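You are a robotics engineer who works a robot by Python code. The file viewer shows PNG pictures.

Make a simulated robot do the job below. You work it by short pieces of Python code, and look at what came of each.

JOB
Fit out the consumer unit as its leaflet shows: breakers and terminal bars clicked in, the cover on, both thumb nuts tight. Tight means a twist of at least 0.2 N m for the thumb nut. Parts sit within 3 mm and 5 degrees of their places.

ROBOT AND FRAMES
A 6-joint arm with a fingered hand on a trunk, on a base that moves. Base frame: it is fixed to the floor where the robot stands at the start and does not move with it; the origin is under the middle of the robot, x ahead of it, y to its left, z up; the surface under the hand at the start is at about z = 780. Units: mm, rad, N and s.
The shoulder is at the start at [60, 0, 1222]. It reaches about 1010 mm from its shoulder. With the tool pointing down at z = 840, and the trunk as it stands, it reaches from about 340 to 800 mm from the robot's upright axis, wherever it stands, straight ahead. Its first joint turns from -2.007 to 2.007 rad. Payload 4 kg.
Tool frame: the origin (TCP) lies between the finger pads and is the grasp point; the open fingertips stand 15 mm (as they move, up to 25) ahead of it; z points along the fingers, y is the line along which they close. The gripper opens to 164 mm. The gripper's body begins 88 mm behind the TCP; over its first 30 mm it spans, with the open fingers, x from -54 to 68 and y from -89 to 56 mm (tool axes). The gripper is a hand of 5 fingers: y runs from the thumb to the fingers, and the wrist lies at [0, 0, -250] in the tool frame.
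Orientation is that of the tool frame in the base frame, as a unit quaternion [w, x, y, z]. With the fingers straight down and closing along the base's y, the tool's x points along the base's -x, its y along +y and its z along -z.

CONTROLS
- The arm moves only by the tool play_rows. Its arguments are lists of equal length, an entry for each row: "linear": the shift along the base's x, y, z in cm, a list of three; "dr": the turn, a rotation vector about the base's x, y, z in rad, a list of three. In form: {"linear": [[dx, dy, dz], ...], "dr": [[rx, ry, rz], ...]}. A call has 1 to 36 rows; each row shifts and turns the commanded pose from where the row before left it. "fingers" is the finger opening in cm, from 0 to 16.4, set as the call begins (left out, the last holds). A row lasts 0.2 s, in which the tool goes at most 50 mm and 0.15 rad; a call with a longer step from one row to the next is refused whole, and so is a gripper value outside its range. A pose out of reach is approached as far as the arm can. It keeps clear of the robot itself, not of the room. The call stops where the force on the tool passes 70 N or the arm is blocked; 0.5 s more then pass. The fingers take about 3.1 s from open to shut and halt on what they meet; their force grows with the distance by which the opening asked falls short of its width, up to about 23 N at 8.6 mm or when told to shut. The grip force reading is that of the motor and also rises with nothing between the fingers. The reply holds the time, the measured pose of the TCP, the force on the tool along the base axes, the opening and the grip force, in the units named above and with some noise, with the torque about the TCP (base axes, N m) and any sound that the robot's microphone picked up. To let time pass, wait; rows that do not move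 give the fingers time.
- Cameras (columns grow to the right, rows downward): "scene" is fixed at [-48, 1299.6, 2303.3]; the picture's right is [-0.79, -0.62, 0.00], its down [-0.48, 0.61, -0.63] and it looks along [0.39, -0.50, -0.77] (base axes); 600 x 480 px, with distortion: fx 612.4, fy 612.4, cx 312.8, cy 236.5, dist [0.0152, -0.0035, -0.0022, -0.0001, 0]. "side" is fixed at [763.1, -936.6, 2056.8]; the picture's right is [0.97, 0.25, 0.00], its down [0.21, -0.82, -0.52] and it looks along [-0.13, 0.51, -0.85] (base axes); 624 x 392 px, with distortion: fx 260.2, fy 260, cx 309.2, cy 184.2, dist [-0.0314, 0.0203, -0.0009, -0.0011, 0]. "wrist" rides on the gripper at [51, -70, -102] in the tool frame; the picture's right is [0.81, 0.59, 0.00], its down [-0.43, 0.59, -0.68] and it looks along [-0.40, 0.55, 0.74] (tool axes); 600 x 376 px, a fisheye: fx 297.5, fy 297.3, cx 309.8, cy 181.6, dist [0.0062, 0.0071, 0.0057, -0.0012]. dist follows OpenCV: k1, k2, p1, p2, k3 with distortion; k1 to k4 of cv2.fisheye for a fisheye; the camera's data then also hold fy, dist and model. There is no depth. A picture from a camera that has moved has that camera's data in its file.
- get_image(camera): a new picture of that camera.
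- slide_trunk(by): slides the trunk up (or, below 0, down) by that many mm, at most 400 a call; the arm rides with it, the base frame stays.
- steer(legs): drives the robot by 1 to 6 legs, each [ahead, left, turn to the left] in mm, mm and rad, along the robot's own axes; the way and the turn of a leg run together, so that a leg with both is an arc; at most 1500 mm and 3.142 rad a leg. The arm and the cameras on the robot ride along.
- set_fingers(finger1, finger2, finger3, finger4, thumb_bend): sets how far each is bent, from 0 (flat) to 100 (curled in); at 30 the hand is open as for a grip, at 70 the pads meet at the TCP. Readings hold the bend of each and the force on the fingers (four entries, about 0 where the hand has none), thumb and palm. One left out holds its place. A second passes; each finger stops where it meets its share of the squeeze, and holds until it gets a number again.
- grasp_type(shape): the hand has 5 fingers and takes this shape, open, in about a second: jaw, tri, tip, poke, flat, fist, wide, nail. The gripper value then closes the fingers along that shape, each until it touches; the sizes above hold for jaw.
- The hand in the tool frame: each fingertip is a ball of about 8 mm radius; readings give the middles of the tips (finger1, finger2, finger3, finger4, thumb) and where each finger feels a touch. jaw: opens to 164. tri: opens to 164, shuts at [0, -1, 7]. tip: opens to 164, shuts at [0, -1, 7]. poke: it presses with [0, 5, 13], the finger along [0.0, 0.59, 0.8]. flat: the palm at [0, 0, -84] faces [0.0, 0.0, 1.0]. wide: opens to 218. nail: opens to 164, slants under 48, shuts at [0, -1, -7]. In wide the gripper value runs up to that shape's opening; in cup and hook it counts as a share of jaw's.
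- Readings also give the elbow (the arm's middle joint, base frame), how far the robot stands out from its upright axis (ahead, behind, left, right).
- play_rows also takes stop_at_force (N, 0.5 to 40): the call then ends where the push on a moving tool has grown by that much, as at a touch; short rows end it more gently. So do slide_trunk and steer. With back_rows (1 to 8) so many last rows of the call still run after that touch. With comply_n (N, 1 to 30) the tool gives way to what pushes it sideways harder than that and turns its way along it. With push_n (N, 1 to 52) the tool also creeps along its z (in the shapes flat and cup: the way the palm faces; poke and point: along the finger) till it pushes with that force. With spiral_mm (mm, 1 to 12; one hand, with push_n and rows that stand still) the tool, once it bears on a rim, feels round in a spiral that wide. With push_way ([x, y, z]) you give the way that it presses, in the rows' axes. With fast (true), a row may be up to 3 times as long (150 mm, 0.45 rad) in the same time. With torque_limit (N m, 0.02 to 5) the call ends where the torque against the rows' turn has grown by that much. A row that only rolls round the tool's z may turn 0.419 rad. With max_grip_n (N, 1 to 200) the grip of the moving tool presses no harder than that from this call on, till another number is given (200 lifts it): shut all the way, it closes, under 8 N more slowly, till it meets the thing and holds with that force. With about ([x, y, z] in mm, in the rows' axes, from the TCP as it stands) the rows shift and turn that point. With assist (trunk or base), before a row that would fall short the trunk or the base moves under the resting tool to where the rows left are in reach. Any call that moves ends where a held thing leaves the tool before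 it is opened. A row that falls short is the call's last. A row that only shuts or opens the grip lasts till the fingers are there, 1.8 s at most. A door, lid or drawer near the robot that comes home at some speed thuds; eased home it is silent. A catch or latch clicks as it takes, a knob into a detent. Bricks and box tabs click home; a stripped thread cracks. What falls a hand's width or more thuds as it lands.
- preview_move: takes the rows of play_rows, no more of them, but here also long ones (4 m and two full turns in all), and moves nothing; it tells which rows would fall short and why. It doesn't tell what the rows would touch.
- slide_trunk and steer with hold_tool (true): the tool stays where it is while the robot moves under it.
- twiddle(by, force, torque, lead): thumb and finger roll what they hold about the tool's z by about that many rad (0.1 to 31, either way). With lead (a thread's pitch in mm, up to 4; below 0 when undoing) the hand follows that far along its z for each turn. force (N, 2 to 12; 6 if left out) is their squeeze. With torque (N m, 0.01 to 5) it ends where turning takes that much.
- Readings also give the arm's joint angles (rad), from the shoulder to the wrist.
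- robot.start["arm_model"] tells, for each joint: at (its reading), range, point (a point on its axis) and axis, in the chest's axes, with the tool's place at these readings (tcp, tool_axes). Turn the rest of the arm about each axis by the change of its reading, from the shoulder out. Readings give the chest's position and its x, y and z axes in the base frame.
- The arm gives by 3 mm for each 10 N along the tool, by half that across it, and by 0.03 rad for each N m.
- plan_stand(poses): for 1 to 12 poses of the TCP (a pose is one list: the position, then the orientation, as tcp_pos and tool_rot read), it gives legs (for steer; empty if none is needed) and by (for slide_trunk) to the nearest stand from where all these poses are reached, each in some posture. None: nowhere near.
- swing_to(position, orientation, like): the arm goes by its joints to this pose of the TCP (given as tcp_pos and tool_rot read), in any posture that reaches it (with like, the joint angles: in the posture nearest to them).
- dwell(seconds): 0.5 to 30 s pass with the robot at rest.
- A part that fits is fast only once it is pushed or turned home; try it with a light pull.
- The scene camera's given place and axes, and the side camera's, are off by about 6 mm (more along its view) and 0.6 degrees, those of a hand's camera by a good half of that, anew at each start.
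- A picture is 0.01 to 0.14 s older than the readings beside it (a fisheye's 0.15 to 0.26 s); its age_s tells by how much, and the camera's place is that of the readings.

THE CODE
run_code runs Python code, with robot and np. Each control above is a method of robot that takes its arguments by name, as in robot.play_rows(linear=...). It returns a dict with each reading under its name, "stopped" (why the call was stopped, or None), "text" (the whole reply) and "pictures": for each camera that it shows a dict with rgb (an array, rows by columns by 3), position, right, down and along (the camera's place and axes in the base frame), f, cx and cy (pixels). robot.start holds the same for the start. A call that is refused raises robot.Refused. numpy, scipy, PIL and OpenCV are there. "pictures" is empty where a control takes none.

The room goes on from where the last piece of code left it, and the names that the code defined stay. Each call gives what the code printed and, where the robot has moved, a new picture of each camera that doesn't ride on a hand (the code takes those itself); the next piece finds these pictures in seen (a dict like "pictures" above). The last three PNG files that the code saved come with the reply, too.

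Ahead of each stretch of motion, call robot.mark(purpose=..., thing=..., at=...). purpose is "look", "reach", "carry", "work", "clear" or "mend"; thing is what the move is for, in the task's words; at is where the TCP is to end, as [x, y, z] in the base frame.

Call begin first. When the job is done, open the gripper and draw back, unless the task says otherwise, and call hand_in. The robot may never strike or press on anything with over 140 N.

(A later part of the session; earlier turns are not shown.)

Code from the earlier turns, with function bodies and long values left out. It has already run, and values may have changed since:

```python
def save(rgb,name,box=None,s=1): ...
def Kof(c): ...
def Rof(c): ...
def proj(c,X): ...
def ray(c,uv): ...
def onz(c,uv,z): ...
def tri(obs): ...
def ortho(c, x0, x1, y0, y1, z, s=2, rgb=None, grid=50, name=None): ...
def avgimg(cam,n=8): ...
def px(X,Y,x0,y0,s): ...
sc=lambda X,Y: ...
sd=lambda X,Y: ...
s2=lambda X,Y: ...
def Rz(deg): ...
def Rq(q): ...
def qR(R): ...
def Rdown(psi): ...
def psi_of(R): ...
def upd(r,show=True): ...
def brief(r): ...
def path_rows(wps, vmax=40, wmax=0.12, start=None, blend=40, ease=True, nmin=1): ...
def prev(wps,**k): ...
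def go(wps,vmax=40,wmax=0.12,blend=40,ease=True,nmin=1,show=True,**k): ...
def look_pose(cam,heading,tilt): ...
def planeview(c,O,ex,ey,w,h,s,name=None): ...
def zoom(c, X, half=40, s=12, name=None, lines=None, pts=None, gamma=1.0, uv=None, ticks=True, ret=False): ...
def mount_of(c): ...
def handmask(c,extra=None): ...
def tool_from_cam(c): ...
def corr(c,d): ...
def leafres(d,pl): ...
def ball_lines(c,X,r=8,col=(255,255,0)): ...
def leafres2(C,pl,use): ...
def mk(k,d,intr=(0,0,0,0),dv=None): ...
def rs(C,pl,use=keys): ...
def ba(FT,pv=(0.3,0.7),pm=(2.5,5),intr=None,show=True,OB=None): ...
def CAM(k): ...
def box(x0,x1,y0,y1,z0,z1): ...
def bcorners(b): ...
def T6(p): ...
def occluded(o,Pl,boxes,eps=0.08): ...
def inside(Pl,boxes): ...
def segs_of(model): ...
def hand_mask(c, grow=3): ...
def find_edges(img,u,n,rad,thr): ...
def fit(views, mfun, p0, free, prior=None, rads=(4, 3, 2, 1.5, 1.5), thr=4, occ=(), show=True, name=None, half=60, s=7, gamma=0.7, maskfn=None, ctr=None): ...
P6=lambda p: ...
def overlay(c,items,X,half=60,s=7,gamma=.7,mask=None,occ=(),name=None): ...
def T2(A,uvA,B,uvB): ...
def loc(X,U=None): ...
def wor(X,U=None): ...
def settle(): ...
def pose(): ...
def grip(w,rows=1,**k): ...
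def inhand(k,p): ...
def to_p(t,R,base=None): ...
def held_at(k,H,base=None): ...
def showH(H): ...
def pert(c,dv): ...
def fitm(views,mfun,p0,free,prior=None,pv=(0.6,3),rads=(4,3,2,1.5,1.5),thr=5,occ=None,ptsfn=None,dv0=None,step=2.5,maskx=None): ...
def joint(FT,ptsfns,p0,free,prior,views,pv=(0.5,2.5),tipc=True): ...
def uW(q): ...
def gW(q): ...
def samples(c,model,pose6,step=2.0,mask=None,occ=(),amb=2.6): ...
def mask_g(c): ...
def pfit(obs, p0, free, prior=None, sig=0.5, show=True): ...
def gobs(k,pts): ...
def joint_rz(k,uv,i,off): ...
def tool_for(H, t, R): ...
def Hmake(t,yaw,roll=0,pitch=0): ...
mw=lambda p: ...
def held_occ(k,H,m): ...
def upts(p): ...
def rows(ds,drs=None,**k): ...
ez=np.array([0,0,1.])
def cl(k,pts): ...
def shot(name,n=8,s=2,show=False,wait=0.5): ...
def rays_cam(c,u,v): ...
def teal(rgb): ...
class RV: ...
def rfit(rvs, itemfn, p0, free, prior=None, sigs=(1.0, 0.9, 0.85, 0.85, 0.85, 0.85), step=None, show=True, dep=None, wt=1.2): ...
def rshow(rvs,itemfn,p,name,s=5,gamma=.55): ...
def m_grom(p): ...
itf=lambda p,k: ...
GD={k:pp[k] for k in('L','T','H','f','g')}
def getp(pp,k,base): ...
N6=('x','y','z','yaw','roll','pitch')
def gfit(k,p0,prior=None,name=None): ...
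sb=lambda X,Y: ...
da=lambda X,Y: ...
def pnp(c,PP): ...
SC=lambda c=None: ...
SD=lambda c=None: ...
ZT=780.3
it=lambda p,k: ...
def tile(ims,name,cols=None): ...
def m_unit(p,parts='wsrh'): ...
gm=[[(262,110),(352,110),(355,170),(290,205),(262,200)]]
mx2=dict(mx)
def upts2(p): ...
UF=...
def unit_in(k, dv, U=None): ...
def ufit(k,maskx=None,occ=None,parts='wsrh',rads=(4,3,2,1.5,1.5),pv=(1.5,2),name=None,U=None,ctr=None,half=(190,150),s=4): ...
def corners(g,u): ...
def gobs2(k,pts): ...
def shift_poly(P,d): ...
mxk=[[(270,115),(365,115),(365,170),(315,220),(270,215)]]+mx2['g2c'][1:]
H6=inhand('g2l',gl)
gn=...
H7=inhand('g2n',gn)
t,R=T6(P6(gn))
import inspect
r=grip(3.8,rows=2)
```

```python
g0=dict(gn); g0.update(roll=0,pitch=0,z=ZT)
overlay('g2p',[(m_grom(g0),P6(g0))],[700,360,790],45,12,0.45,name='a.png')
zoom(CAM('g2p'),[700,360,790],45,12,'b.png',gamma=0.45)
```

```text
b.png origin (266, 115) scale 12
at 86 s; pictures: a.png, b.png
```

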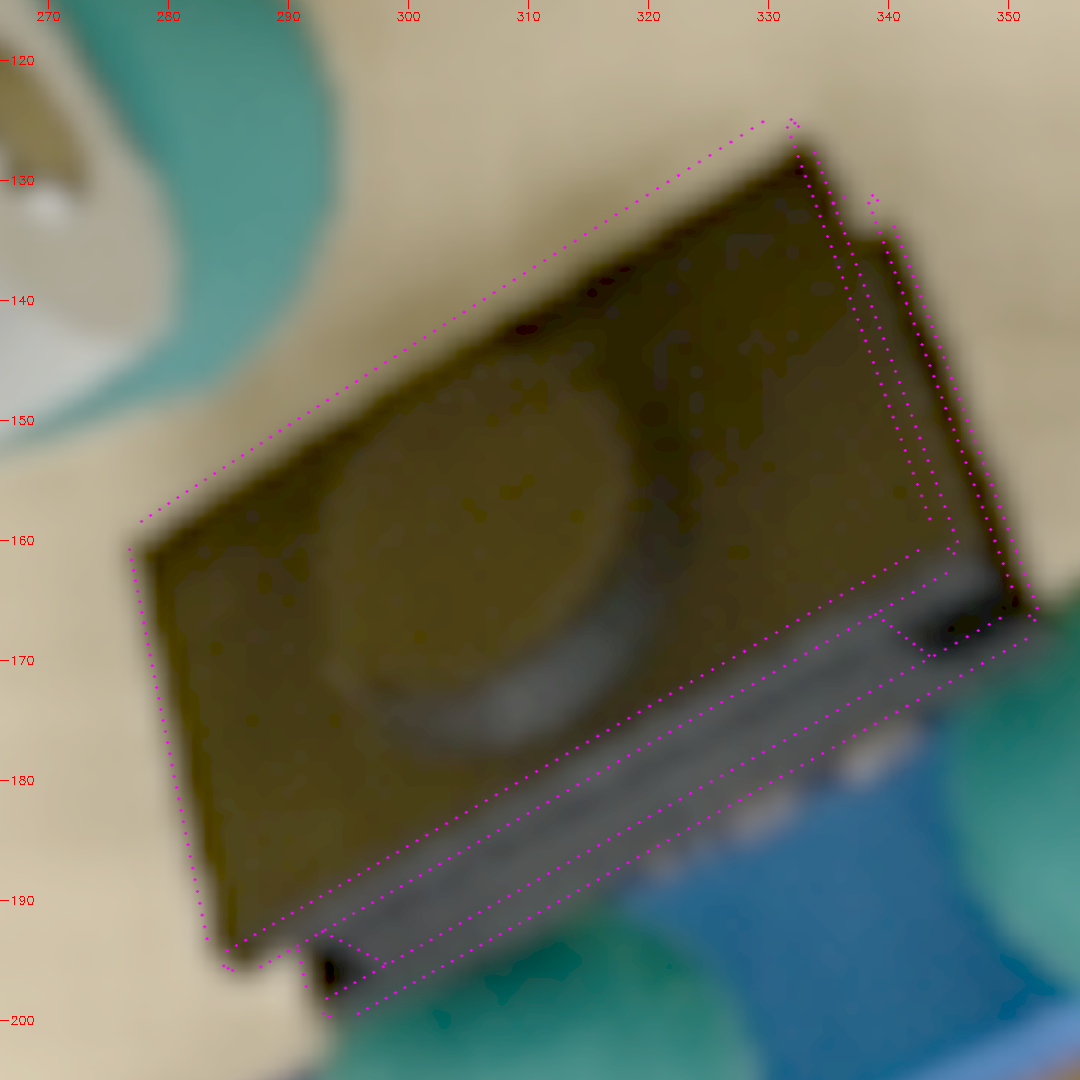

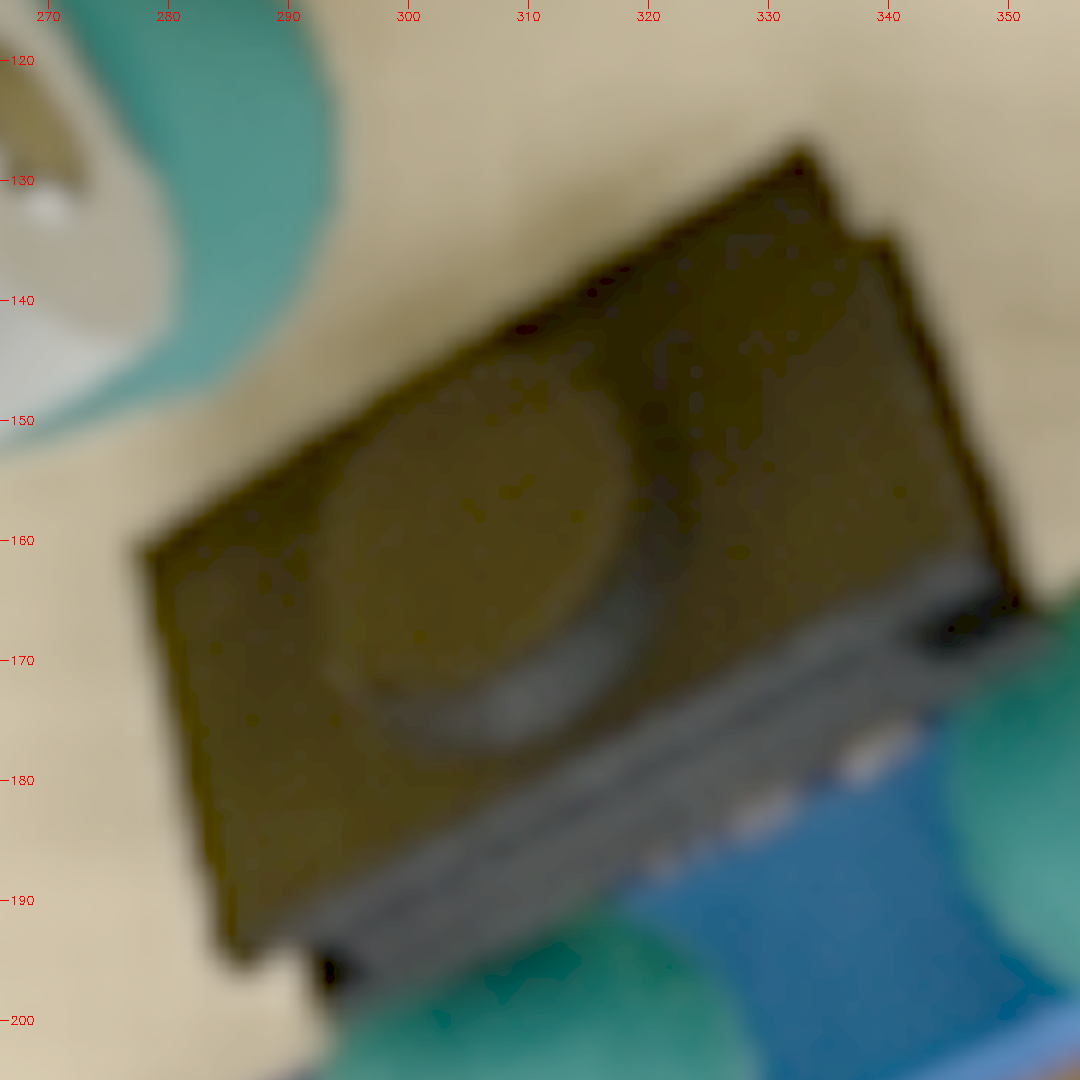

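```python
ob=gobs('g2p',[(333.3,126.0),(338.3,134.0),(352.5,166.5),(285.3,196.0),None,(277,160.0)])
g1_=pfit(ob,g0,['x','y','z','yaw'])
g2_=pfit(ob,g0,['x','y','yaw'])
print(pose())
```

```text
pfit x=703.42(0.65) y=358.54(0.38) z=778.71(0.55) yaw=83.15(0.59) res [-1.3, 0.3, 0.1, -1.5, 0.7, 2.1, -0.3, -1.0, 0.9, -0.0]
pfit x=701.62(0.18) y=359.57(0.14) yaw=83.49(0.57) res [-1.1, -0.2, 0.4, -1.9, 1.3, 2.4, -0.8, -0.2, 0.4, 0.2]
(array([692.65, 362.34, 802.56]), array([[ 0.11,  0.94,  0.33],
       [ 0.99, -0.11, -0.02],
       [ 0.02,  0.33, -0.94]]))
at 86 s; pictures: none, as the robot has not moved
```

```python
Rt=Rdown(-96.7)
tgt=np.array([702.5,359,0])+0.8*Rt[:,1]+[0,0,811]
print(tgt)
prev([(tgt,Rt)],vmax=10,wmax=0.08)
go([(tgt,Rt)],vmax=10,wmax=0.08)
shot('g2q',show=True)
```

```text
[703.29 358.91 811.  ]
6 rows: every row is in reach
fingertips at the last pose, as now bent (base frame): [[678.0, 475.0, 814.0], [724.0, 373.0, 798.0], [721.0, 341.0, 798.0], [651.0, 252.0, 816.0], [674.0, 363.0, 799.0]]
t 87.5 tcp [701.9 359.2 804. ] psi -96.6 z [-0. -0. -1.] F [0.5 0.3 0.8] M [ 0.   -0.04 -0.03] open 37.7 grip 0.0 ff [0.1, 0.0, 0.1, 0.0, 0.1, 0.0] stop None
   >> joints allow a turn about the tool's z of: [2.269, -3.491]
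t 88.0 tcp [702.  359.2 804.5] psi -96.6 z [-0. -0. -1.] F [-0.2  0.6 -0.2] M [-0.02 -0.02 -0.01] open 37.7 grip 0.1 ff [0.0, 0.1, 0.0, 0.0, 0.0, 0.0] stop None
   >> mean force: [0.27, 0.08, 0.14]
g2q rest tcp [700.5  359.79 804.67] psi -96.73 z [-0.1 -3.1]
at 88 s; pictures: scene, side, g2q.png
```

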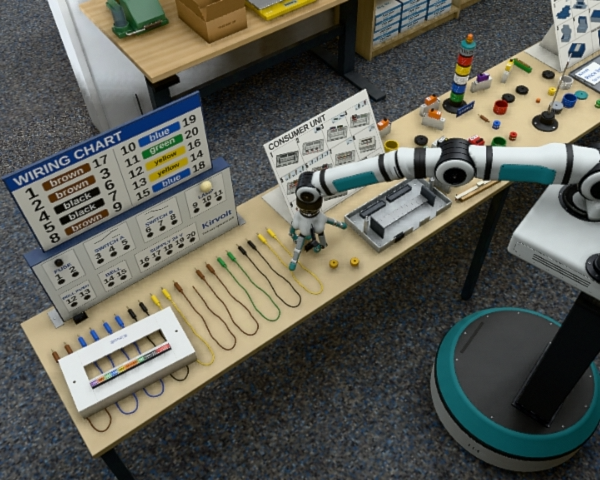

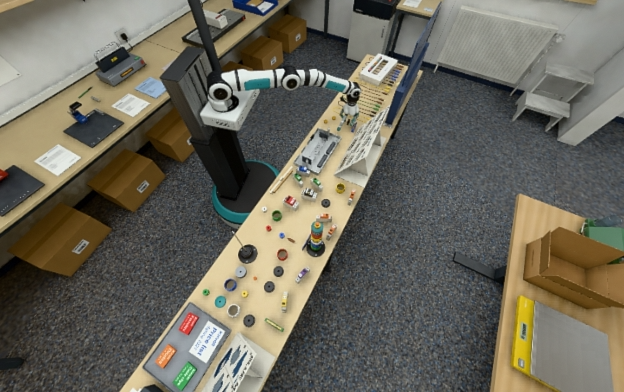

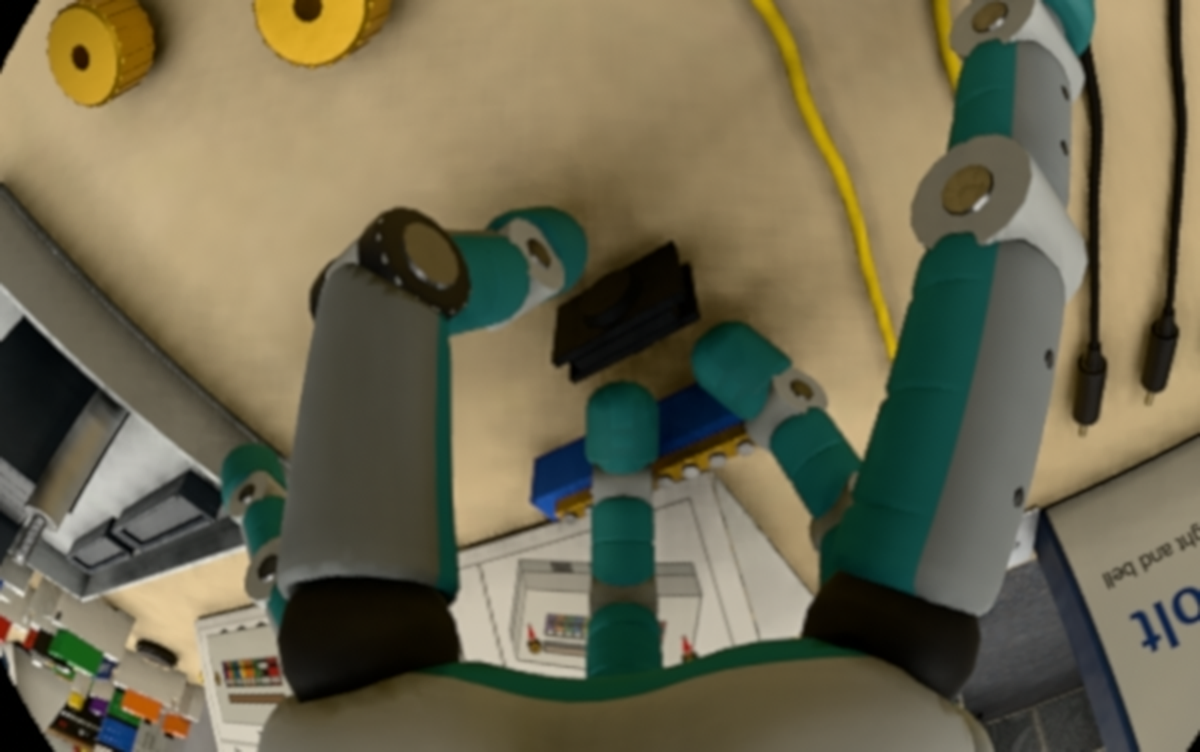

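```python
overlay('g2q',[(m_grom(g2_),P6(g2_))],[701,360,790],45,12,0.45,name='a.png')
```

```text
at 88 s; pictures: a.png
```

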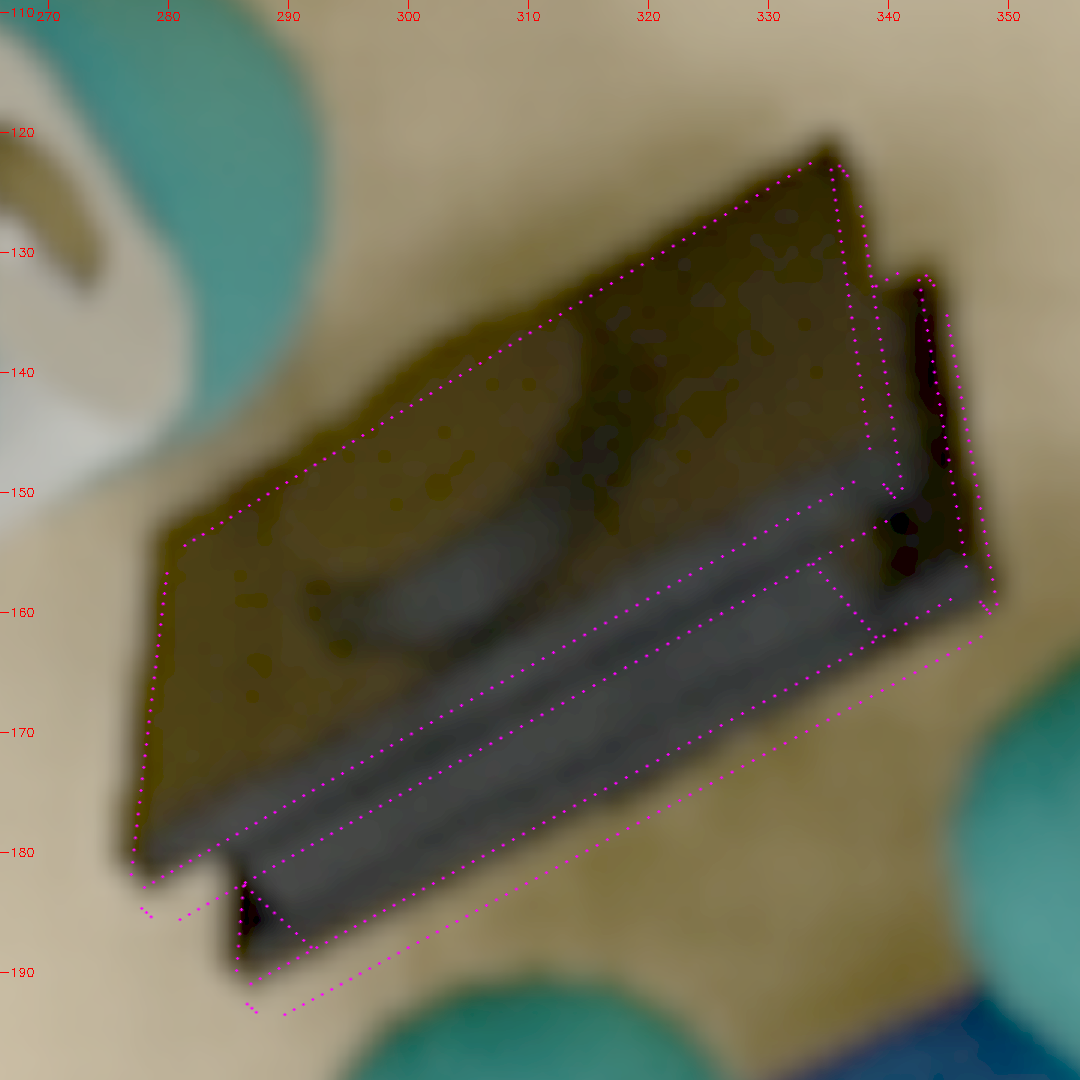

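```python
ob=gobs('g2q',[(335.5,120.0),(343,131.0),(349.5,158.0),(277.8,183.2),(286.3,191.5),(279,153.5)])
ga=pfit(ob,g2_,['x','y','z','yaw'])
gb=pfit(ob,g2_,['x','y','yaw'])
showH(inhand('g2q',ga)); showH(inhand('g2q',gb))
```

```text
pfit x=701.02(0.37) y=360.07(0.33) z=779.92(0.62) yaw=82.74(0.37) res [-0.2, 0.3, -0.5, -1.4, -0.0, 1.7, -1.5, -1.5, 1.6, 0.9, 0.8, -0.1]
pfit x=700.81(0.12) y=360.26(0.12) yaw=82.77(0.37) res [-0.1, 0.2, -0.5, -1.5, 0.1, 1.7, -1.6, -1.4, 1.5, 1.1, 0.7, -0.1]
in hand t [ 0.41  0.48 24.75] rot(deg) [179.47   0.01  -0.18]
in hand t [ 0.57  0.25 24.37] rot(deg) [179.49   0.01  -0.18]
at 88 s; pictures: none, as the robot has not moved
```

```python
p,R=pose()
d=R@np.array([0.4,1.1,2.8])
robot.mark(purpose='reach', thing='grommet 2', at=(p+d).tolist())
rows([d/2,d/2],fingers=2.4)
r=grip(0)
print(r['fingertips'],r['touch'])
shot('g2r',show=False)
overlay('g2r',[(m_grom(gb),P6(gb))],[701,360,790],45,12,0.45,name='a.png')
```

```text
t 89.6 tcp [701.7 359.3 802.7] psi -96.6 z [-0. -0. -1.] F [ 0.7 -0.3  0.5] M [-0.01  0.01  0.  ] open 26.1 grip 6.6 ff [0.0, 1.3, 1.4, 0.0, 2.5, 0.0] stop None
   >> touch: [-, [7.7, 5.3, 5.8], [-5.6, 6.2, 5.8], -, [0.2, -9.8, 3.6]] | joints allow a turn about the tool's z of: [2.269, -3.491]
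t 90.3 tcp [701.7 359.3 802.8] psi -96.6 z [-0. -0. -1.] F [ 0.  -0.3  0.7] M [0.05 0.01 0.  ] open 23.8 grip 23.1 ff [0.1, 8.9, 8.6, 0.1, 16.2, 0.0] stop None
   >> mean force: [-0.1, 0.0, 0.4] | touch: [-, [5.6, 7.4, 5.6], [-4.9, 7.1, 6.3], -, [0.2, -8.7, 4.4]] | joints allow a turn about the tool's z of: [2.269, -3.491]
[[100.1, -32.7, -0.9], [8.5, 12.4, 4.4], [-7.8, 12.4, 4.4], [-98.9, -32.3, 0.5], [0.3, -13.4, 3.9]] [None, [5.6, 7.4, 5.6], [-4.9, 7.1, 6.3], None, [0.2, -8.7, 4.4]]
t 90.8 tcp [701.7 359.3 802.8] psi -96.6 z [-0. -0. -1.] F [ 0.  -1.2  0. ] M [ 0.01  0.02 -0.02] open 23.8 grip 23.3 ff [0.1, 8.9, 8.6, 0.0, 16.2, 0.0] stop None
   >> mean force: [0.02, -0.13, 0.32] | touch: [-, [5.9, 7.5, 4.9], [-4.9, 6.7, 5.9], -, [-0.4, -9.3, 5.0]]
g2r rest tcp [700.42 359.81 802.13] psi -96.69 z [ 0.6 -3.2]
at 91 s; pictures: scene, side, a.png
```

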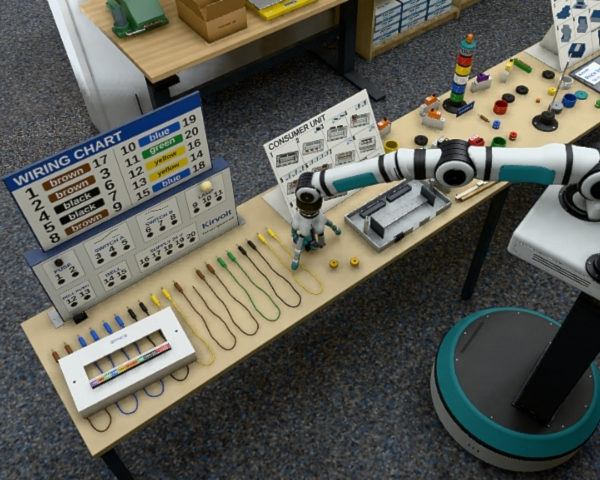

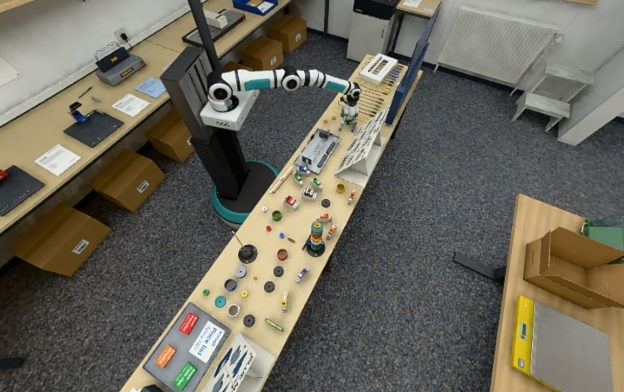

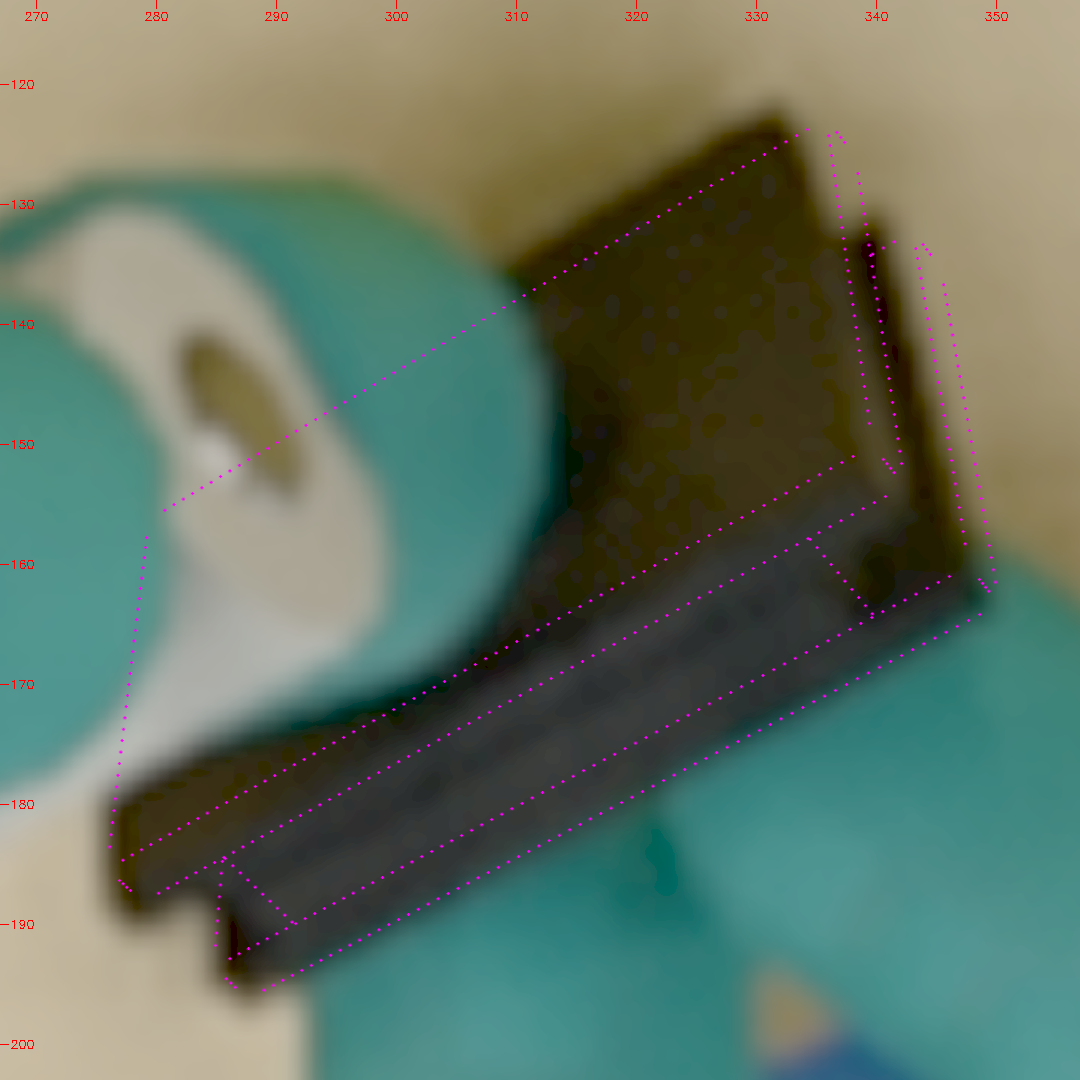

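```python
ob=gobs('g2r',[(331.8,121.0),(339.5,130.5),(349.3,163.0),(277.8,189.8),(287,196.5),None])
gc=pfit(ob,gb,['x','y','z','yaw','roll','pitch'],prior=dict(z=0.7,roll=3,pitch=3))
H8=inhand('g2r',gc); showH(H8)
overlay('g2r',[(m_grom(gc),P6(gc))],[701,360,790],45,10,0.45,name='a.png')
# for comparison the first grommet's successful grip
for n in ['H1','H2','H3','H4','H5','H6']:
    if n in globals():
        try: print(n,end=' '); showH(globals()[n])
        except Exception as e: print(e)
```

```text
pfit x=699.21(0.37) y=359.30(0.32) z=780.13(0.47) yaw=83.95(0.85) roll=6.21(1.05) pitch=0.97(0.86) res [-0.0, 0.5, -0.3, -0.5, 0.2, 0.3, -1.3, -1.3, 1.4, 1.0]
in hand t [-0.58 -1.16 22.  ] rot(deg) [-179.36    6.27    0.79]
H2 in hand t [-5.78 -1.4  19.77] rot(deg) [175.49  -1.94  12.44]
H3 in hand t [-6.02 -1.87 20.51] rot(deg) [171.94   0.48  11.01]
H4 in hand t [-8.93 -1.77 17.69] rot(deg) [172.24   1.99  25.57]
H5 in hand t [-5.11  2.76 18.94] rot(deg) [-172.98   14.41   24.07]
H6 in hand t [-5.42  3.7  19.06] rot(deg) [-166.67   24.21   22.44]
at 91 s; pictures: a.png
```

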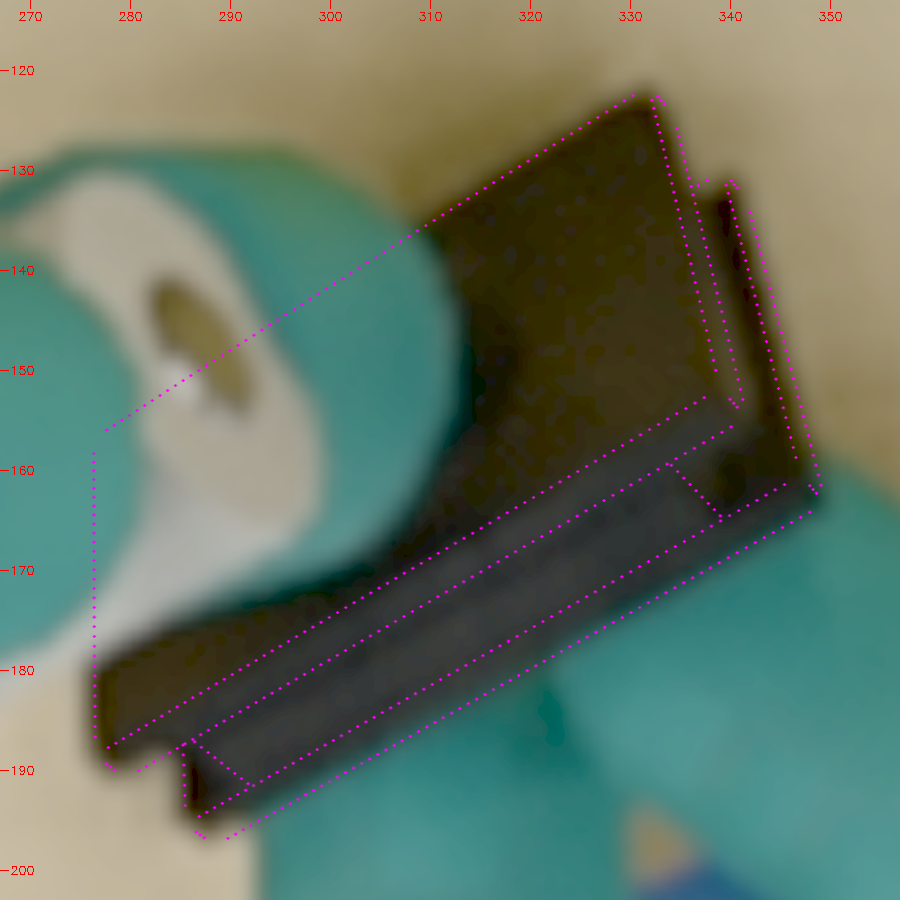

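```python
def gtarget(u,v,z,yaw=0,roll=0,pitch=0,U=None):
    U=U or UF
    t=wor([u,v,z],U); R=T6([0,0,0,U['yaw']+180+yaw,roll,pitch])[1]
    return t,R
t,R=gtarget(1.5,-83.1,27.75+6,0,2.5,4)
pt,Rt=tool_for(H8,t,R); print(pt,psi_of(Rt),Rt[:,2])
p,R_=pose()
w1=p+[-15,-15,55]; w2=wor([-170,-80,100],UF); w3=pt+[0,0,25]
wps=[(w1,R_),(w2,Rdown(-103)),(w3,Rt),(pt,Rt)]
prev(wps)
```

```text
[480.01  90.57 835.52] -104.57362562484788 [ 0.05 -0.07 -1.  ]
13 rows: every row is in reach
fingertips at the last pose, as now bent (base frame): [[476.0, 191.0, 826.0], [495.0, 95.0, 832.0], [491.0, 79.0, 833.0], [429.0, 8.0, 835.0], [468.0, 94.0, 832.0]]
at 91 s; pictures: scene, side
```

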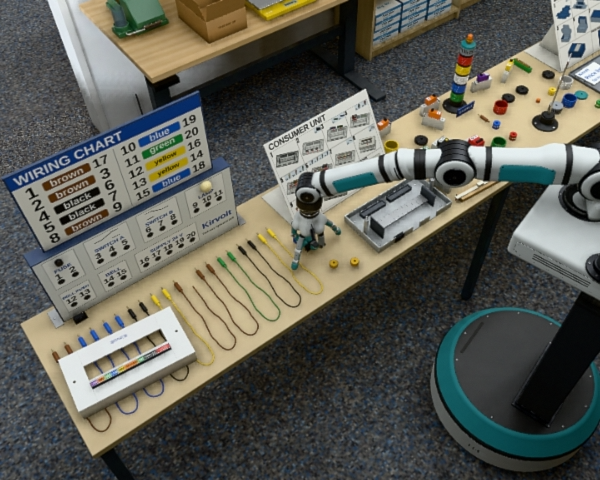

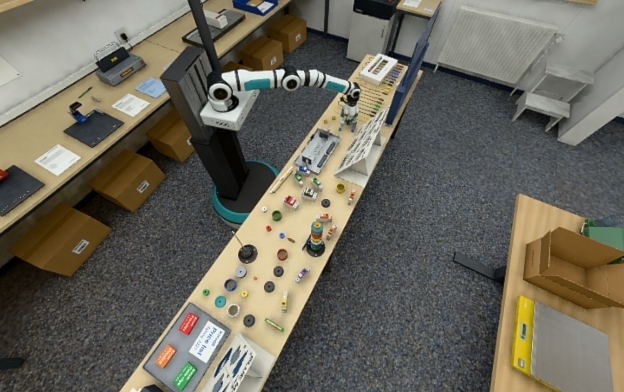

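```python
robot.mark(purpose='carry', thing='grommet 2 to the middle notch', at=pt.tolist())
r=go(wps,vmax=40)
print(r['joint angles'])
shot('g2s',show=True)
```

```text
t 94.5 tcp [482.6  91.3 835.1] psi -104.5 z [ 0.05 -0.07 -1.  ] F [ 0.6 -0.6 -0.3] M [ 0.03  0.   -0.01] open 23.2 grip 23.1 ff [0.1, 8.5, 9.4, 0.0, 16.1, 0.1] stop None
   >> touch: [-, [5.6, 6.3, 6.4], [-4.7, 6.5, 4.8], -, [-0.1, -9.4, 4.4]] | joints allow a turn about the tool's z of: [2.269, -3.84]
[-0.257, 0.726, 0.0, 2.112, -0.293, 0.279, 0.794]
t 95.0 tcp [482.4  91.2 835.2] psi -104.5 z [ 0.05 -0.07 -1.  ] F [ 0.2 -0.8  1.2] M [-0.02 -0.02  0.03] open 23.1 grip 23.3 ff [0.0, 10.2, 8.8, 0.1, 15.3, 0.0] stop None
   >> mean force: [-0.17, 0.15, -0.28] | touch: [-, [6.2, 5.9, 5.3], [-5.3, 5.7, 5.5], -, [-0.2, -9.4, 3.6]]
g2s rest tcp [481.79  90.89 834.8 ] psi -104.56 z [ 52.4 -70.7]
at 95 s; pictures: scene, side, g2s.png
```

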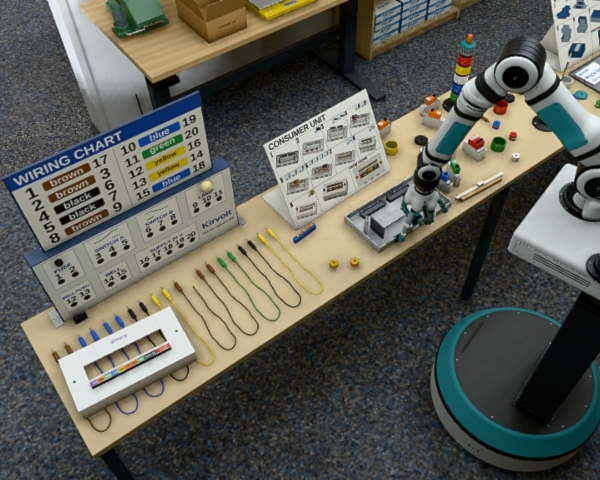

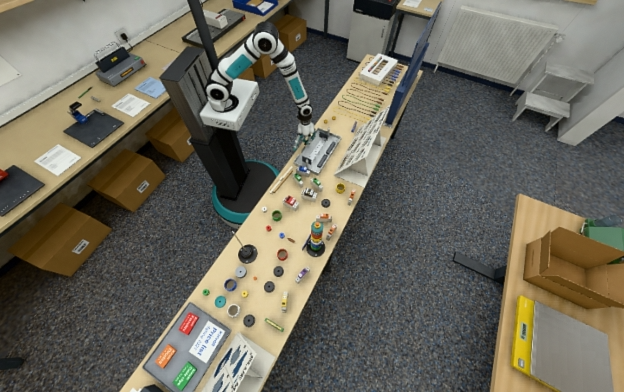

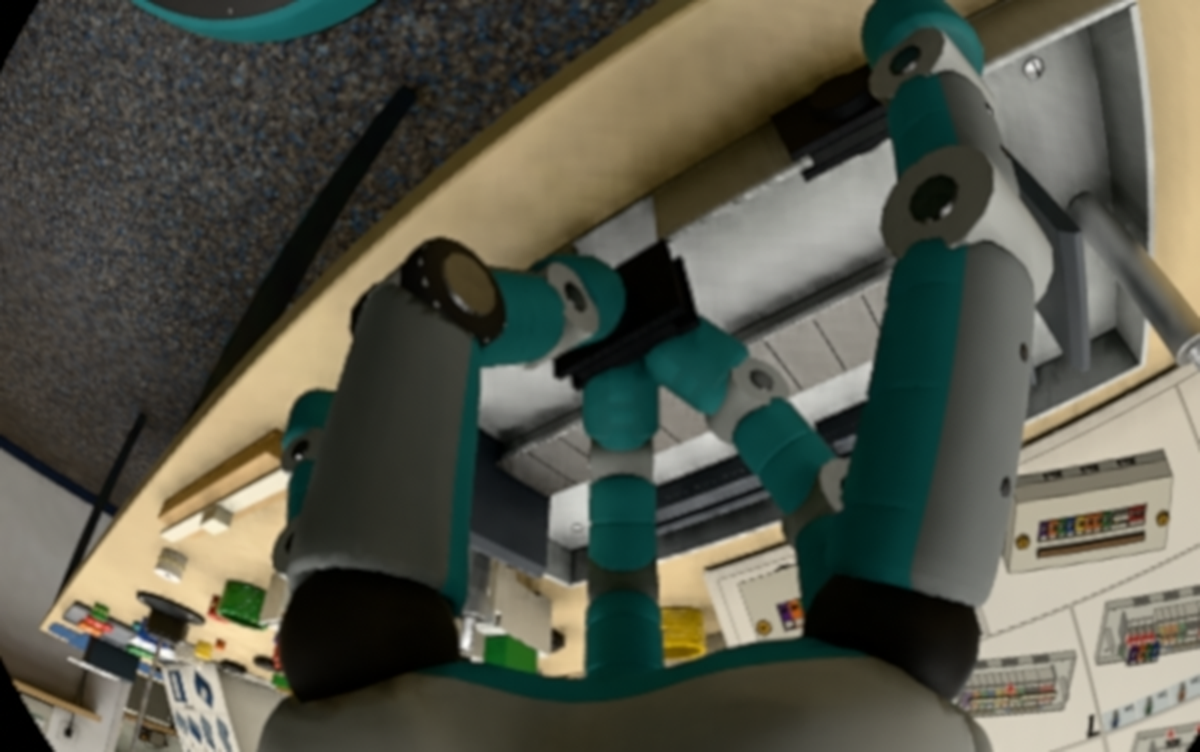

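```python
print(type(mxk),type(gm)); print(mxk if not callable(mxk) else '', gm if not callable(gm) else '')
print(mx2['g2c'])
gh=held_at('g2s',H8,gc)
gromm=[(272,110),(355,110),(355,200),(272,200)]
g1m=[(380,55),(440,25),(450,75),(400,95)]
u=ufit('g2s',mx2['g2c']+[gromm,g1m],name='a.png')
print({k:round(u[k],2) for k in N6})
overlay('g2s',[(m_unit(u,'w'),P6(u)),(m_grom(gh),P6(gh))],[gh['x'],gh['y'],gh['z']+8],50,11,0.5,name='b.png')
```

```text
<class 'list'> <class 'list'>
[[(270, 115), (365, 115), (365, 170), (315, 220), (270, 215)], [(490, 0), (570, 0), (570, 20), (515, 42), (490, 40)], [(280, 235), (297, 235), (297, 330), (280, 330)], [(230, 270), (295, 290), (295, 330), (230, 330)]] [[(262, 110), (352, 110), (355, 170), (290, 205), (262, 200)]]
[[(262, 110), (352, 110), (355, 170), (290, 205), (262, 200)], [(490, 0), (570, 0), (570, 20), (515, 42), (490, 40)], [(280, 235), (297, 235), (297, 330), (280, 330)], [(230, 270), (295, 290), (295, 330), (230, 330)]]
n [176] cost 5.8 
    g2s [ 0.66  0.58  0.26 -0.68 -0.23 -0.8 ]
{'x': np.float64(560.12), 'y': np.float64(69.14), 'z': np.float64(779.62), 'yaw': np.float64(-104.18), 'roll': np.float64(0.01), 'pitch': np.float64(-0.06)}
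at 95 s; pictures: a.png, b.png
```

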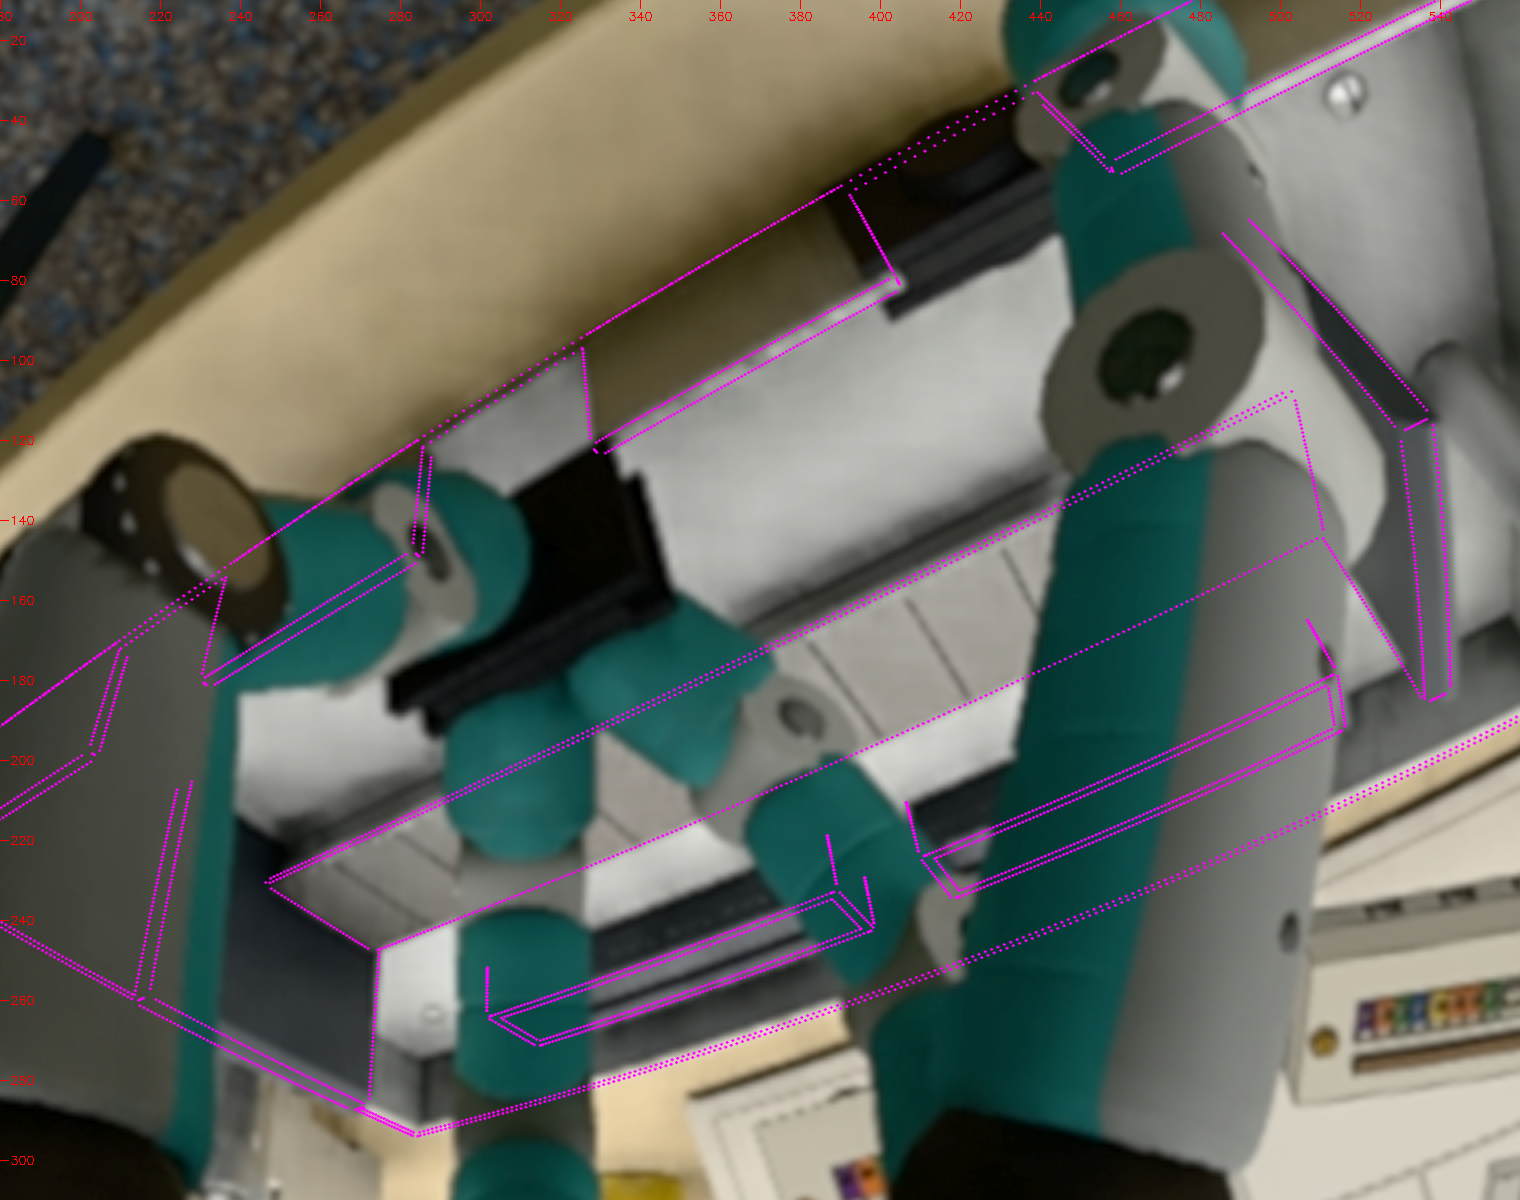

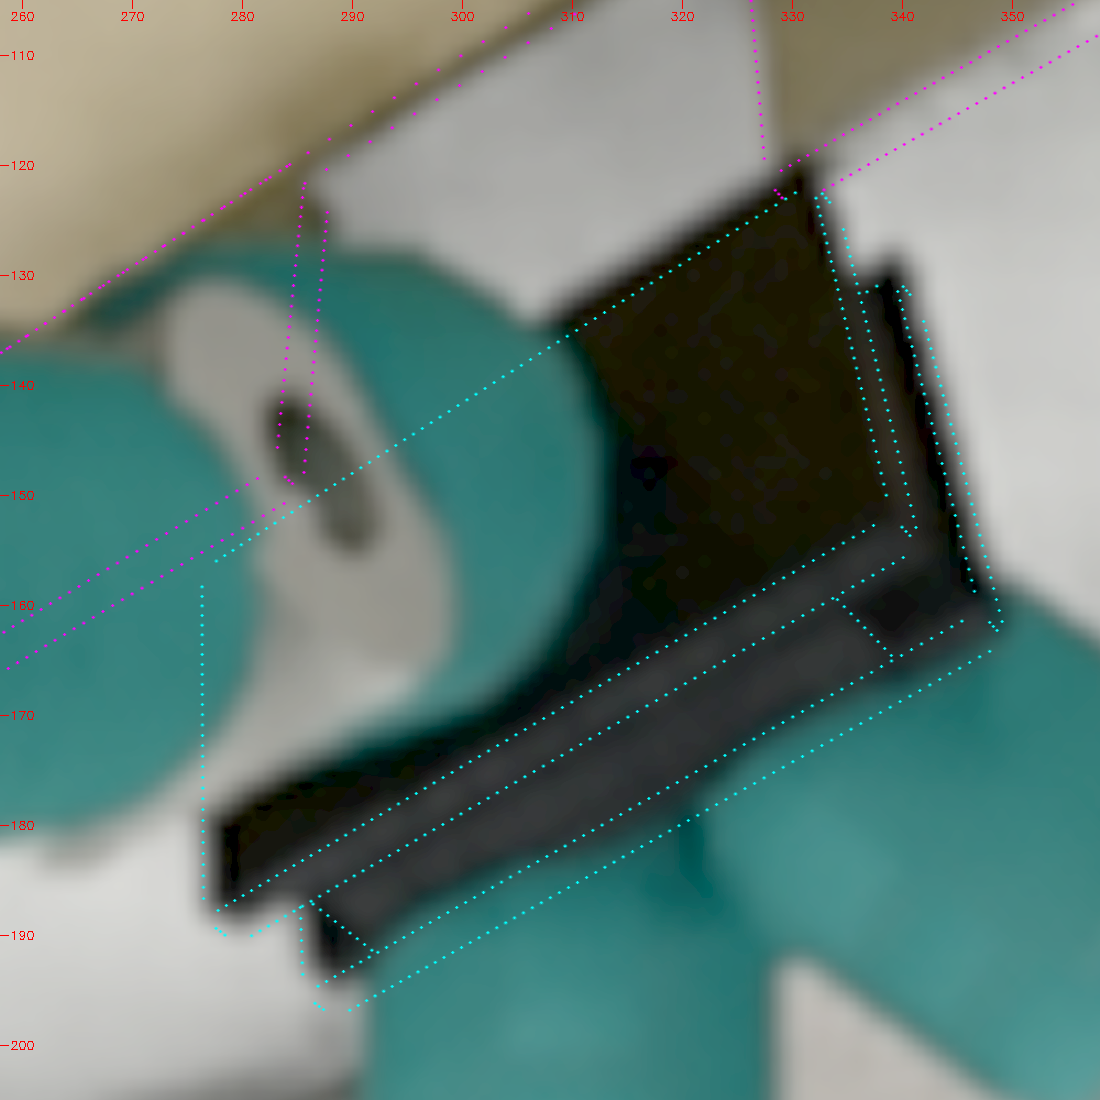

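```python
ob=gobs('g2s',[(331.3,118.5),(339.3,127.3),(348.5,160.5),(278.6,189.0),(288.3,195.2),None])
gd=pfit(ob,gh,['x','y','z','yaw','roll','pitch'],prior=dict(z=0.7,roll=3,pitch=3))
H9=inhand('g2s',gd); showH(H9)
print(corners(gd,u), 'yaw err',gd['yaw']-180-u['yaw'])
print(corners(gh,u))
```

```text
pfit x=481.02(0.36) y=90.15(0.39) z=812.52(0.46) yaw=78.54(0.86) roll=3.26(1.02) pitch=2.63(0.81) res [-0.3, 0.3, -0.3, -0.3, 0.5, 0.4, -1.4, -1.3, 1.5, 0.9]
in hand t [ 0.32 -2.09 22.2 ] rot(deg) [-176.72    7.01   -0.75]
[[-14.98 -82.5   32.28]
 [ 13.06 -81.16  33.54]] yaw err 2.719223892144427
[[-14.09 -80.92  32.25]
 [ 13.95 -80.94  34.18]]
at 95 s; pictures: none, as the robot has not moved
```

```python
t,R=gtarget(1.3,-83.1,27.75+2.2,0.5,3.0,4.2,U=u)
pt,Rt=tool_for(H9,t,R); p,R_=pose(); print(pt-p)
robot.mark(purpose='carry', thing='grommet 2 into the middle notch', at=(pt-[0,0,25]).tolist())
go([(pt,Rt)],vmax=2,wmax=0.03)
shot('g2t')
u=ufit('g2t',mx2['g2c']+[gromm,g1m])
gh=held_at('g2t',H9,gd); print(corners(gh,u), gh['yaw']-180-u['yaw'])
overlay('g2t',[(m_unit(u,'w'),P6(u)),(m_grom(gh),P6(gh))],[gh['x'],gh['y'],gh['z']+8],50,11,0.5,name='b.png')
```

```text
[-1.71 -1.3  -2.99]
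t 96.1 tcp [480.1  89.5 832.9] psi -106.5 z [ 0.05 -0.1  -0.99] F [-0.4  0.7 -0.4] M [-0.02 -0.03  0.  ] open 22.4 grip 22.9 ff [0.0, 10.3, 9.2, 0.0, 15.4, 0.0] stop None
   >> touch: [-, [5.6, 6.0, 6.6], [-5.7, 6.5, 5.2], -, [-0.6, -9.0, 5.1]] | joints allow a turn about the tool's z of: [2.094, -3.84]
t 96.6 tcp [480.1  89.6 832.9] psi -106.5 z [ 0.05 -0.1  -0.99] F [-0.2  0.7 -0.1] M [-0.04 -0.01  0.02] open 22.4 grip 23.4 ff [0.0, 10.3, 9.2, 0.0, 15.4, 0.0] stop None
   >> mean force: [0.03, 0.63, -0.07] | touch: [-, [6.2, 6.5, 6.3], [-6.5, 5.5, 4.6], -, [-0.2, -8.6, 4.8]]
g2t rest tcp [479.19  88.81 833.5 ] psi -106.61 z [ 53.1 -98.3]
n [187] cost 9.5 
    g2t [ 0.96  1.   -1.11 -0.94 -0.5   0.1 ]
[[-12.32 -83.63  29.26]
 [ 15.71 -83.34  31.21]] 0.5903532112329941
at 97 s; pictures: scene, side, b.png
```

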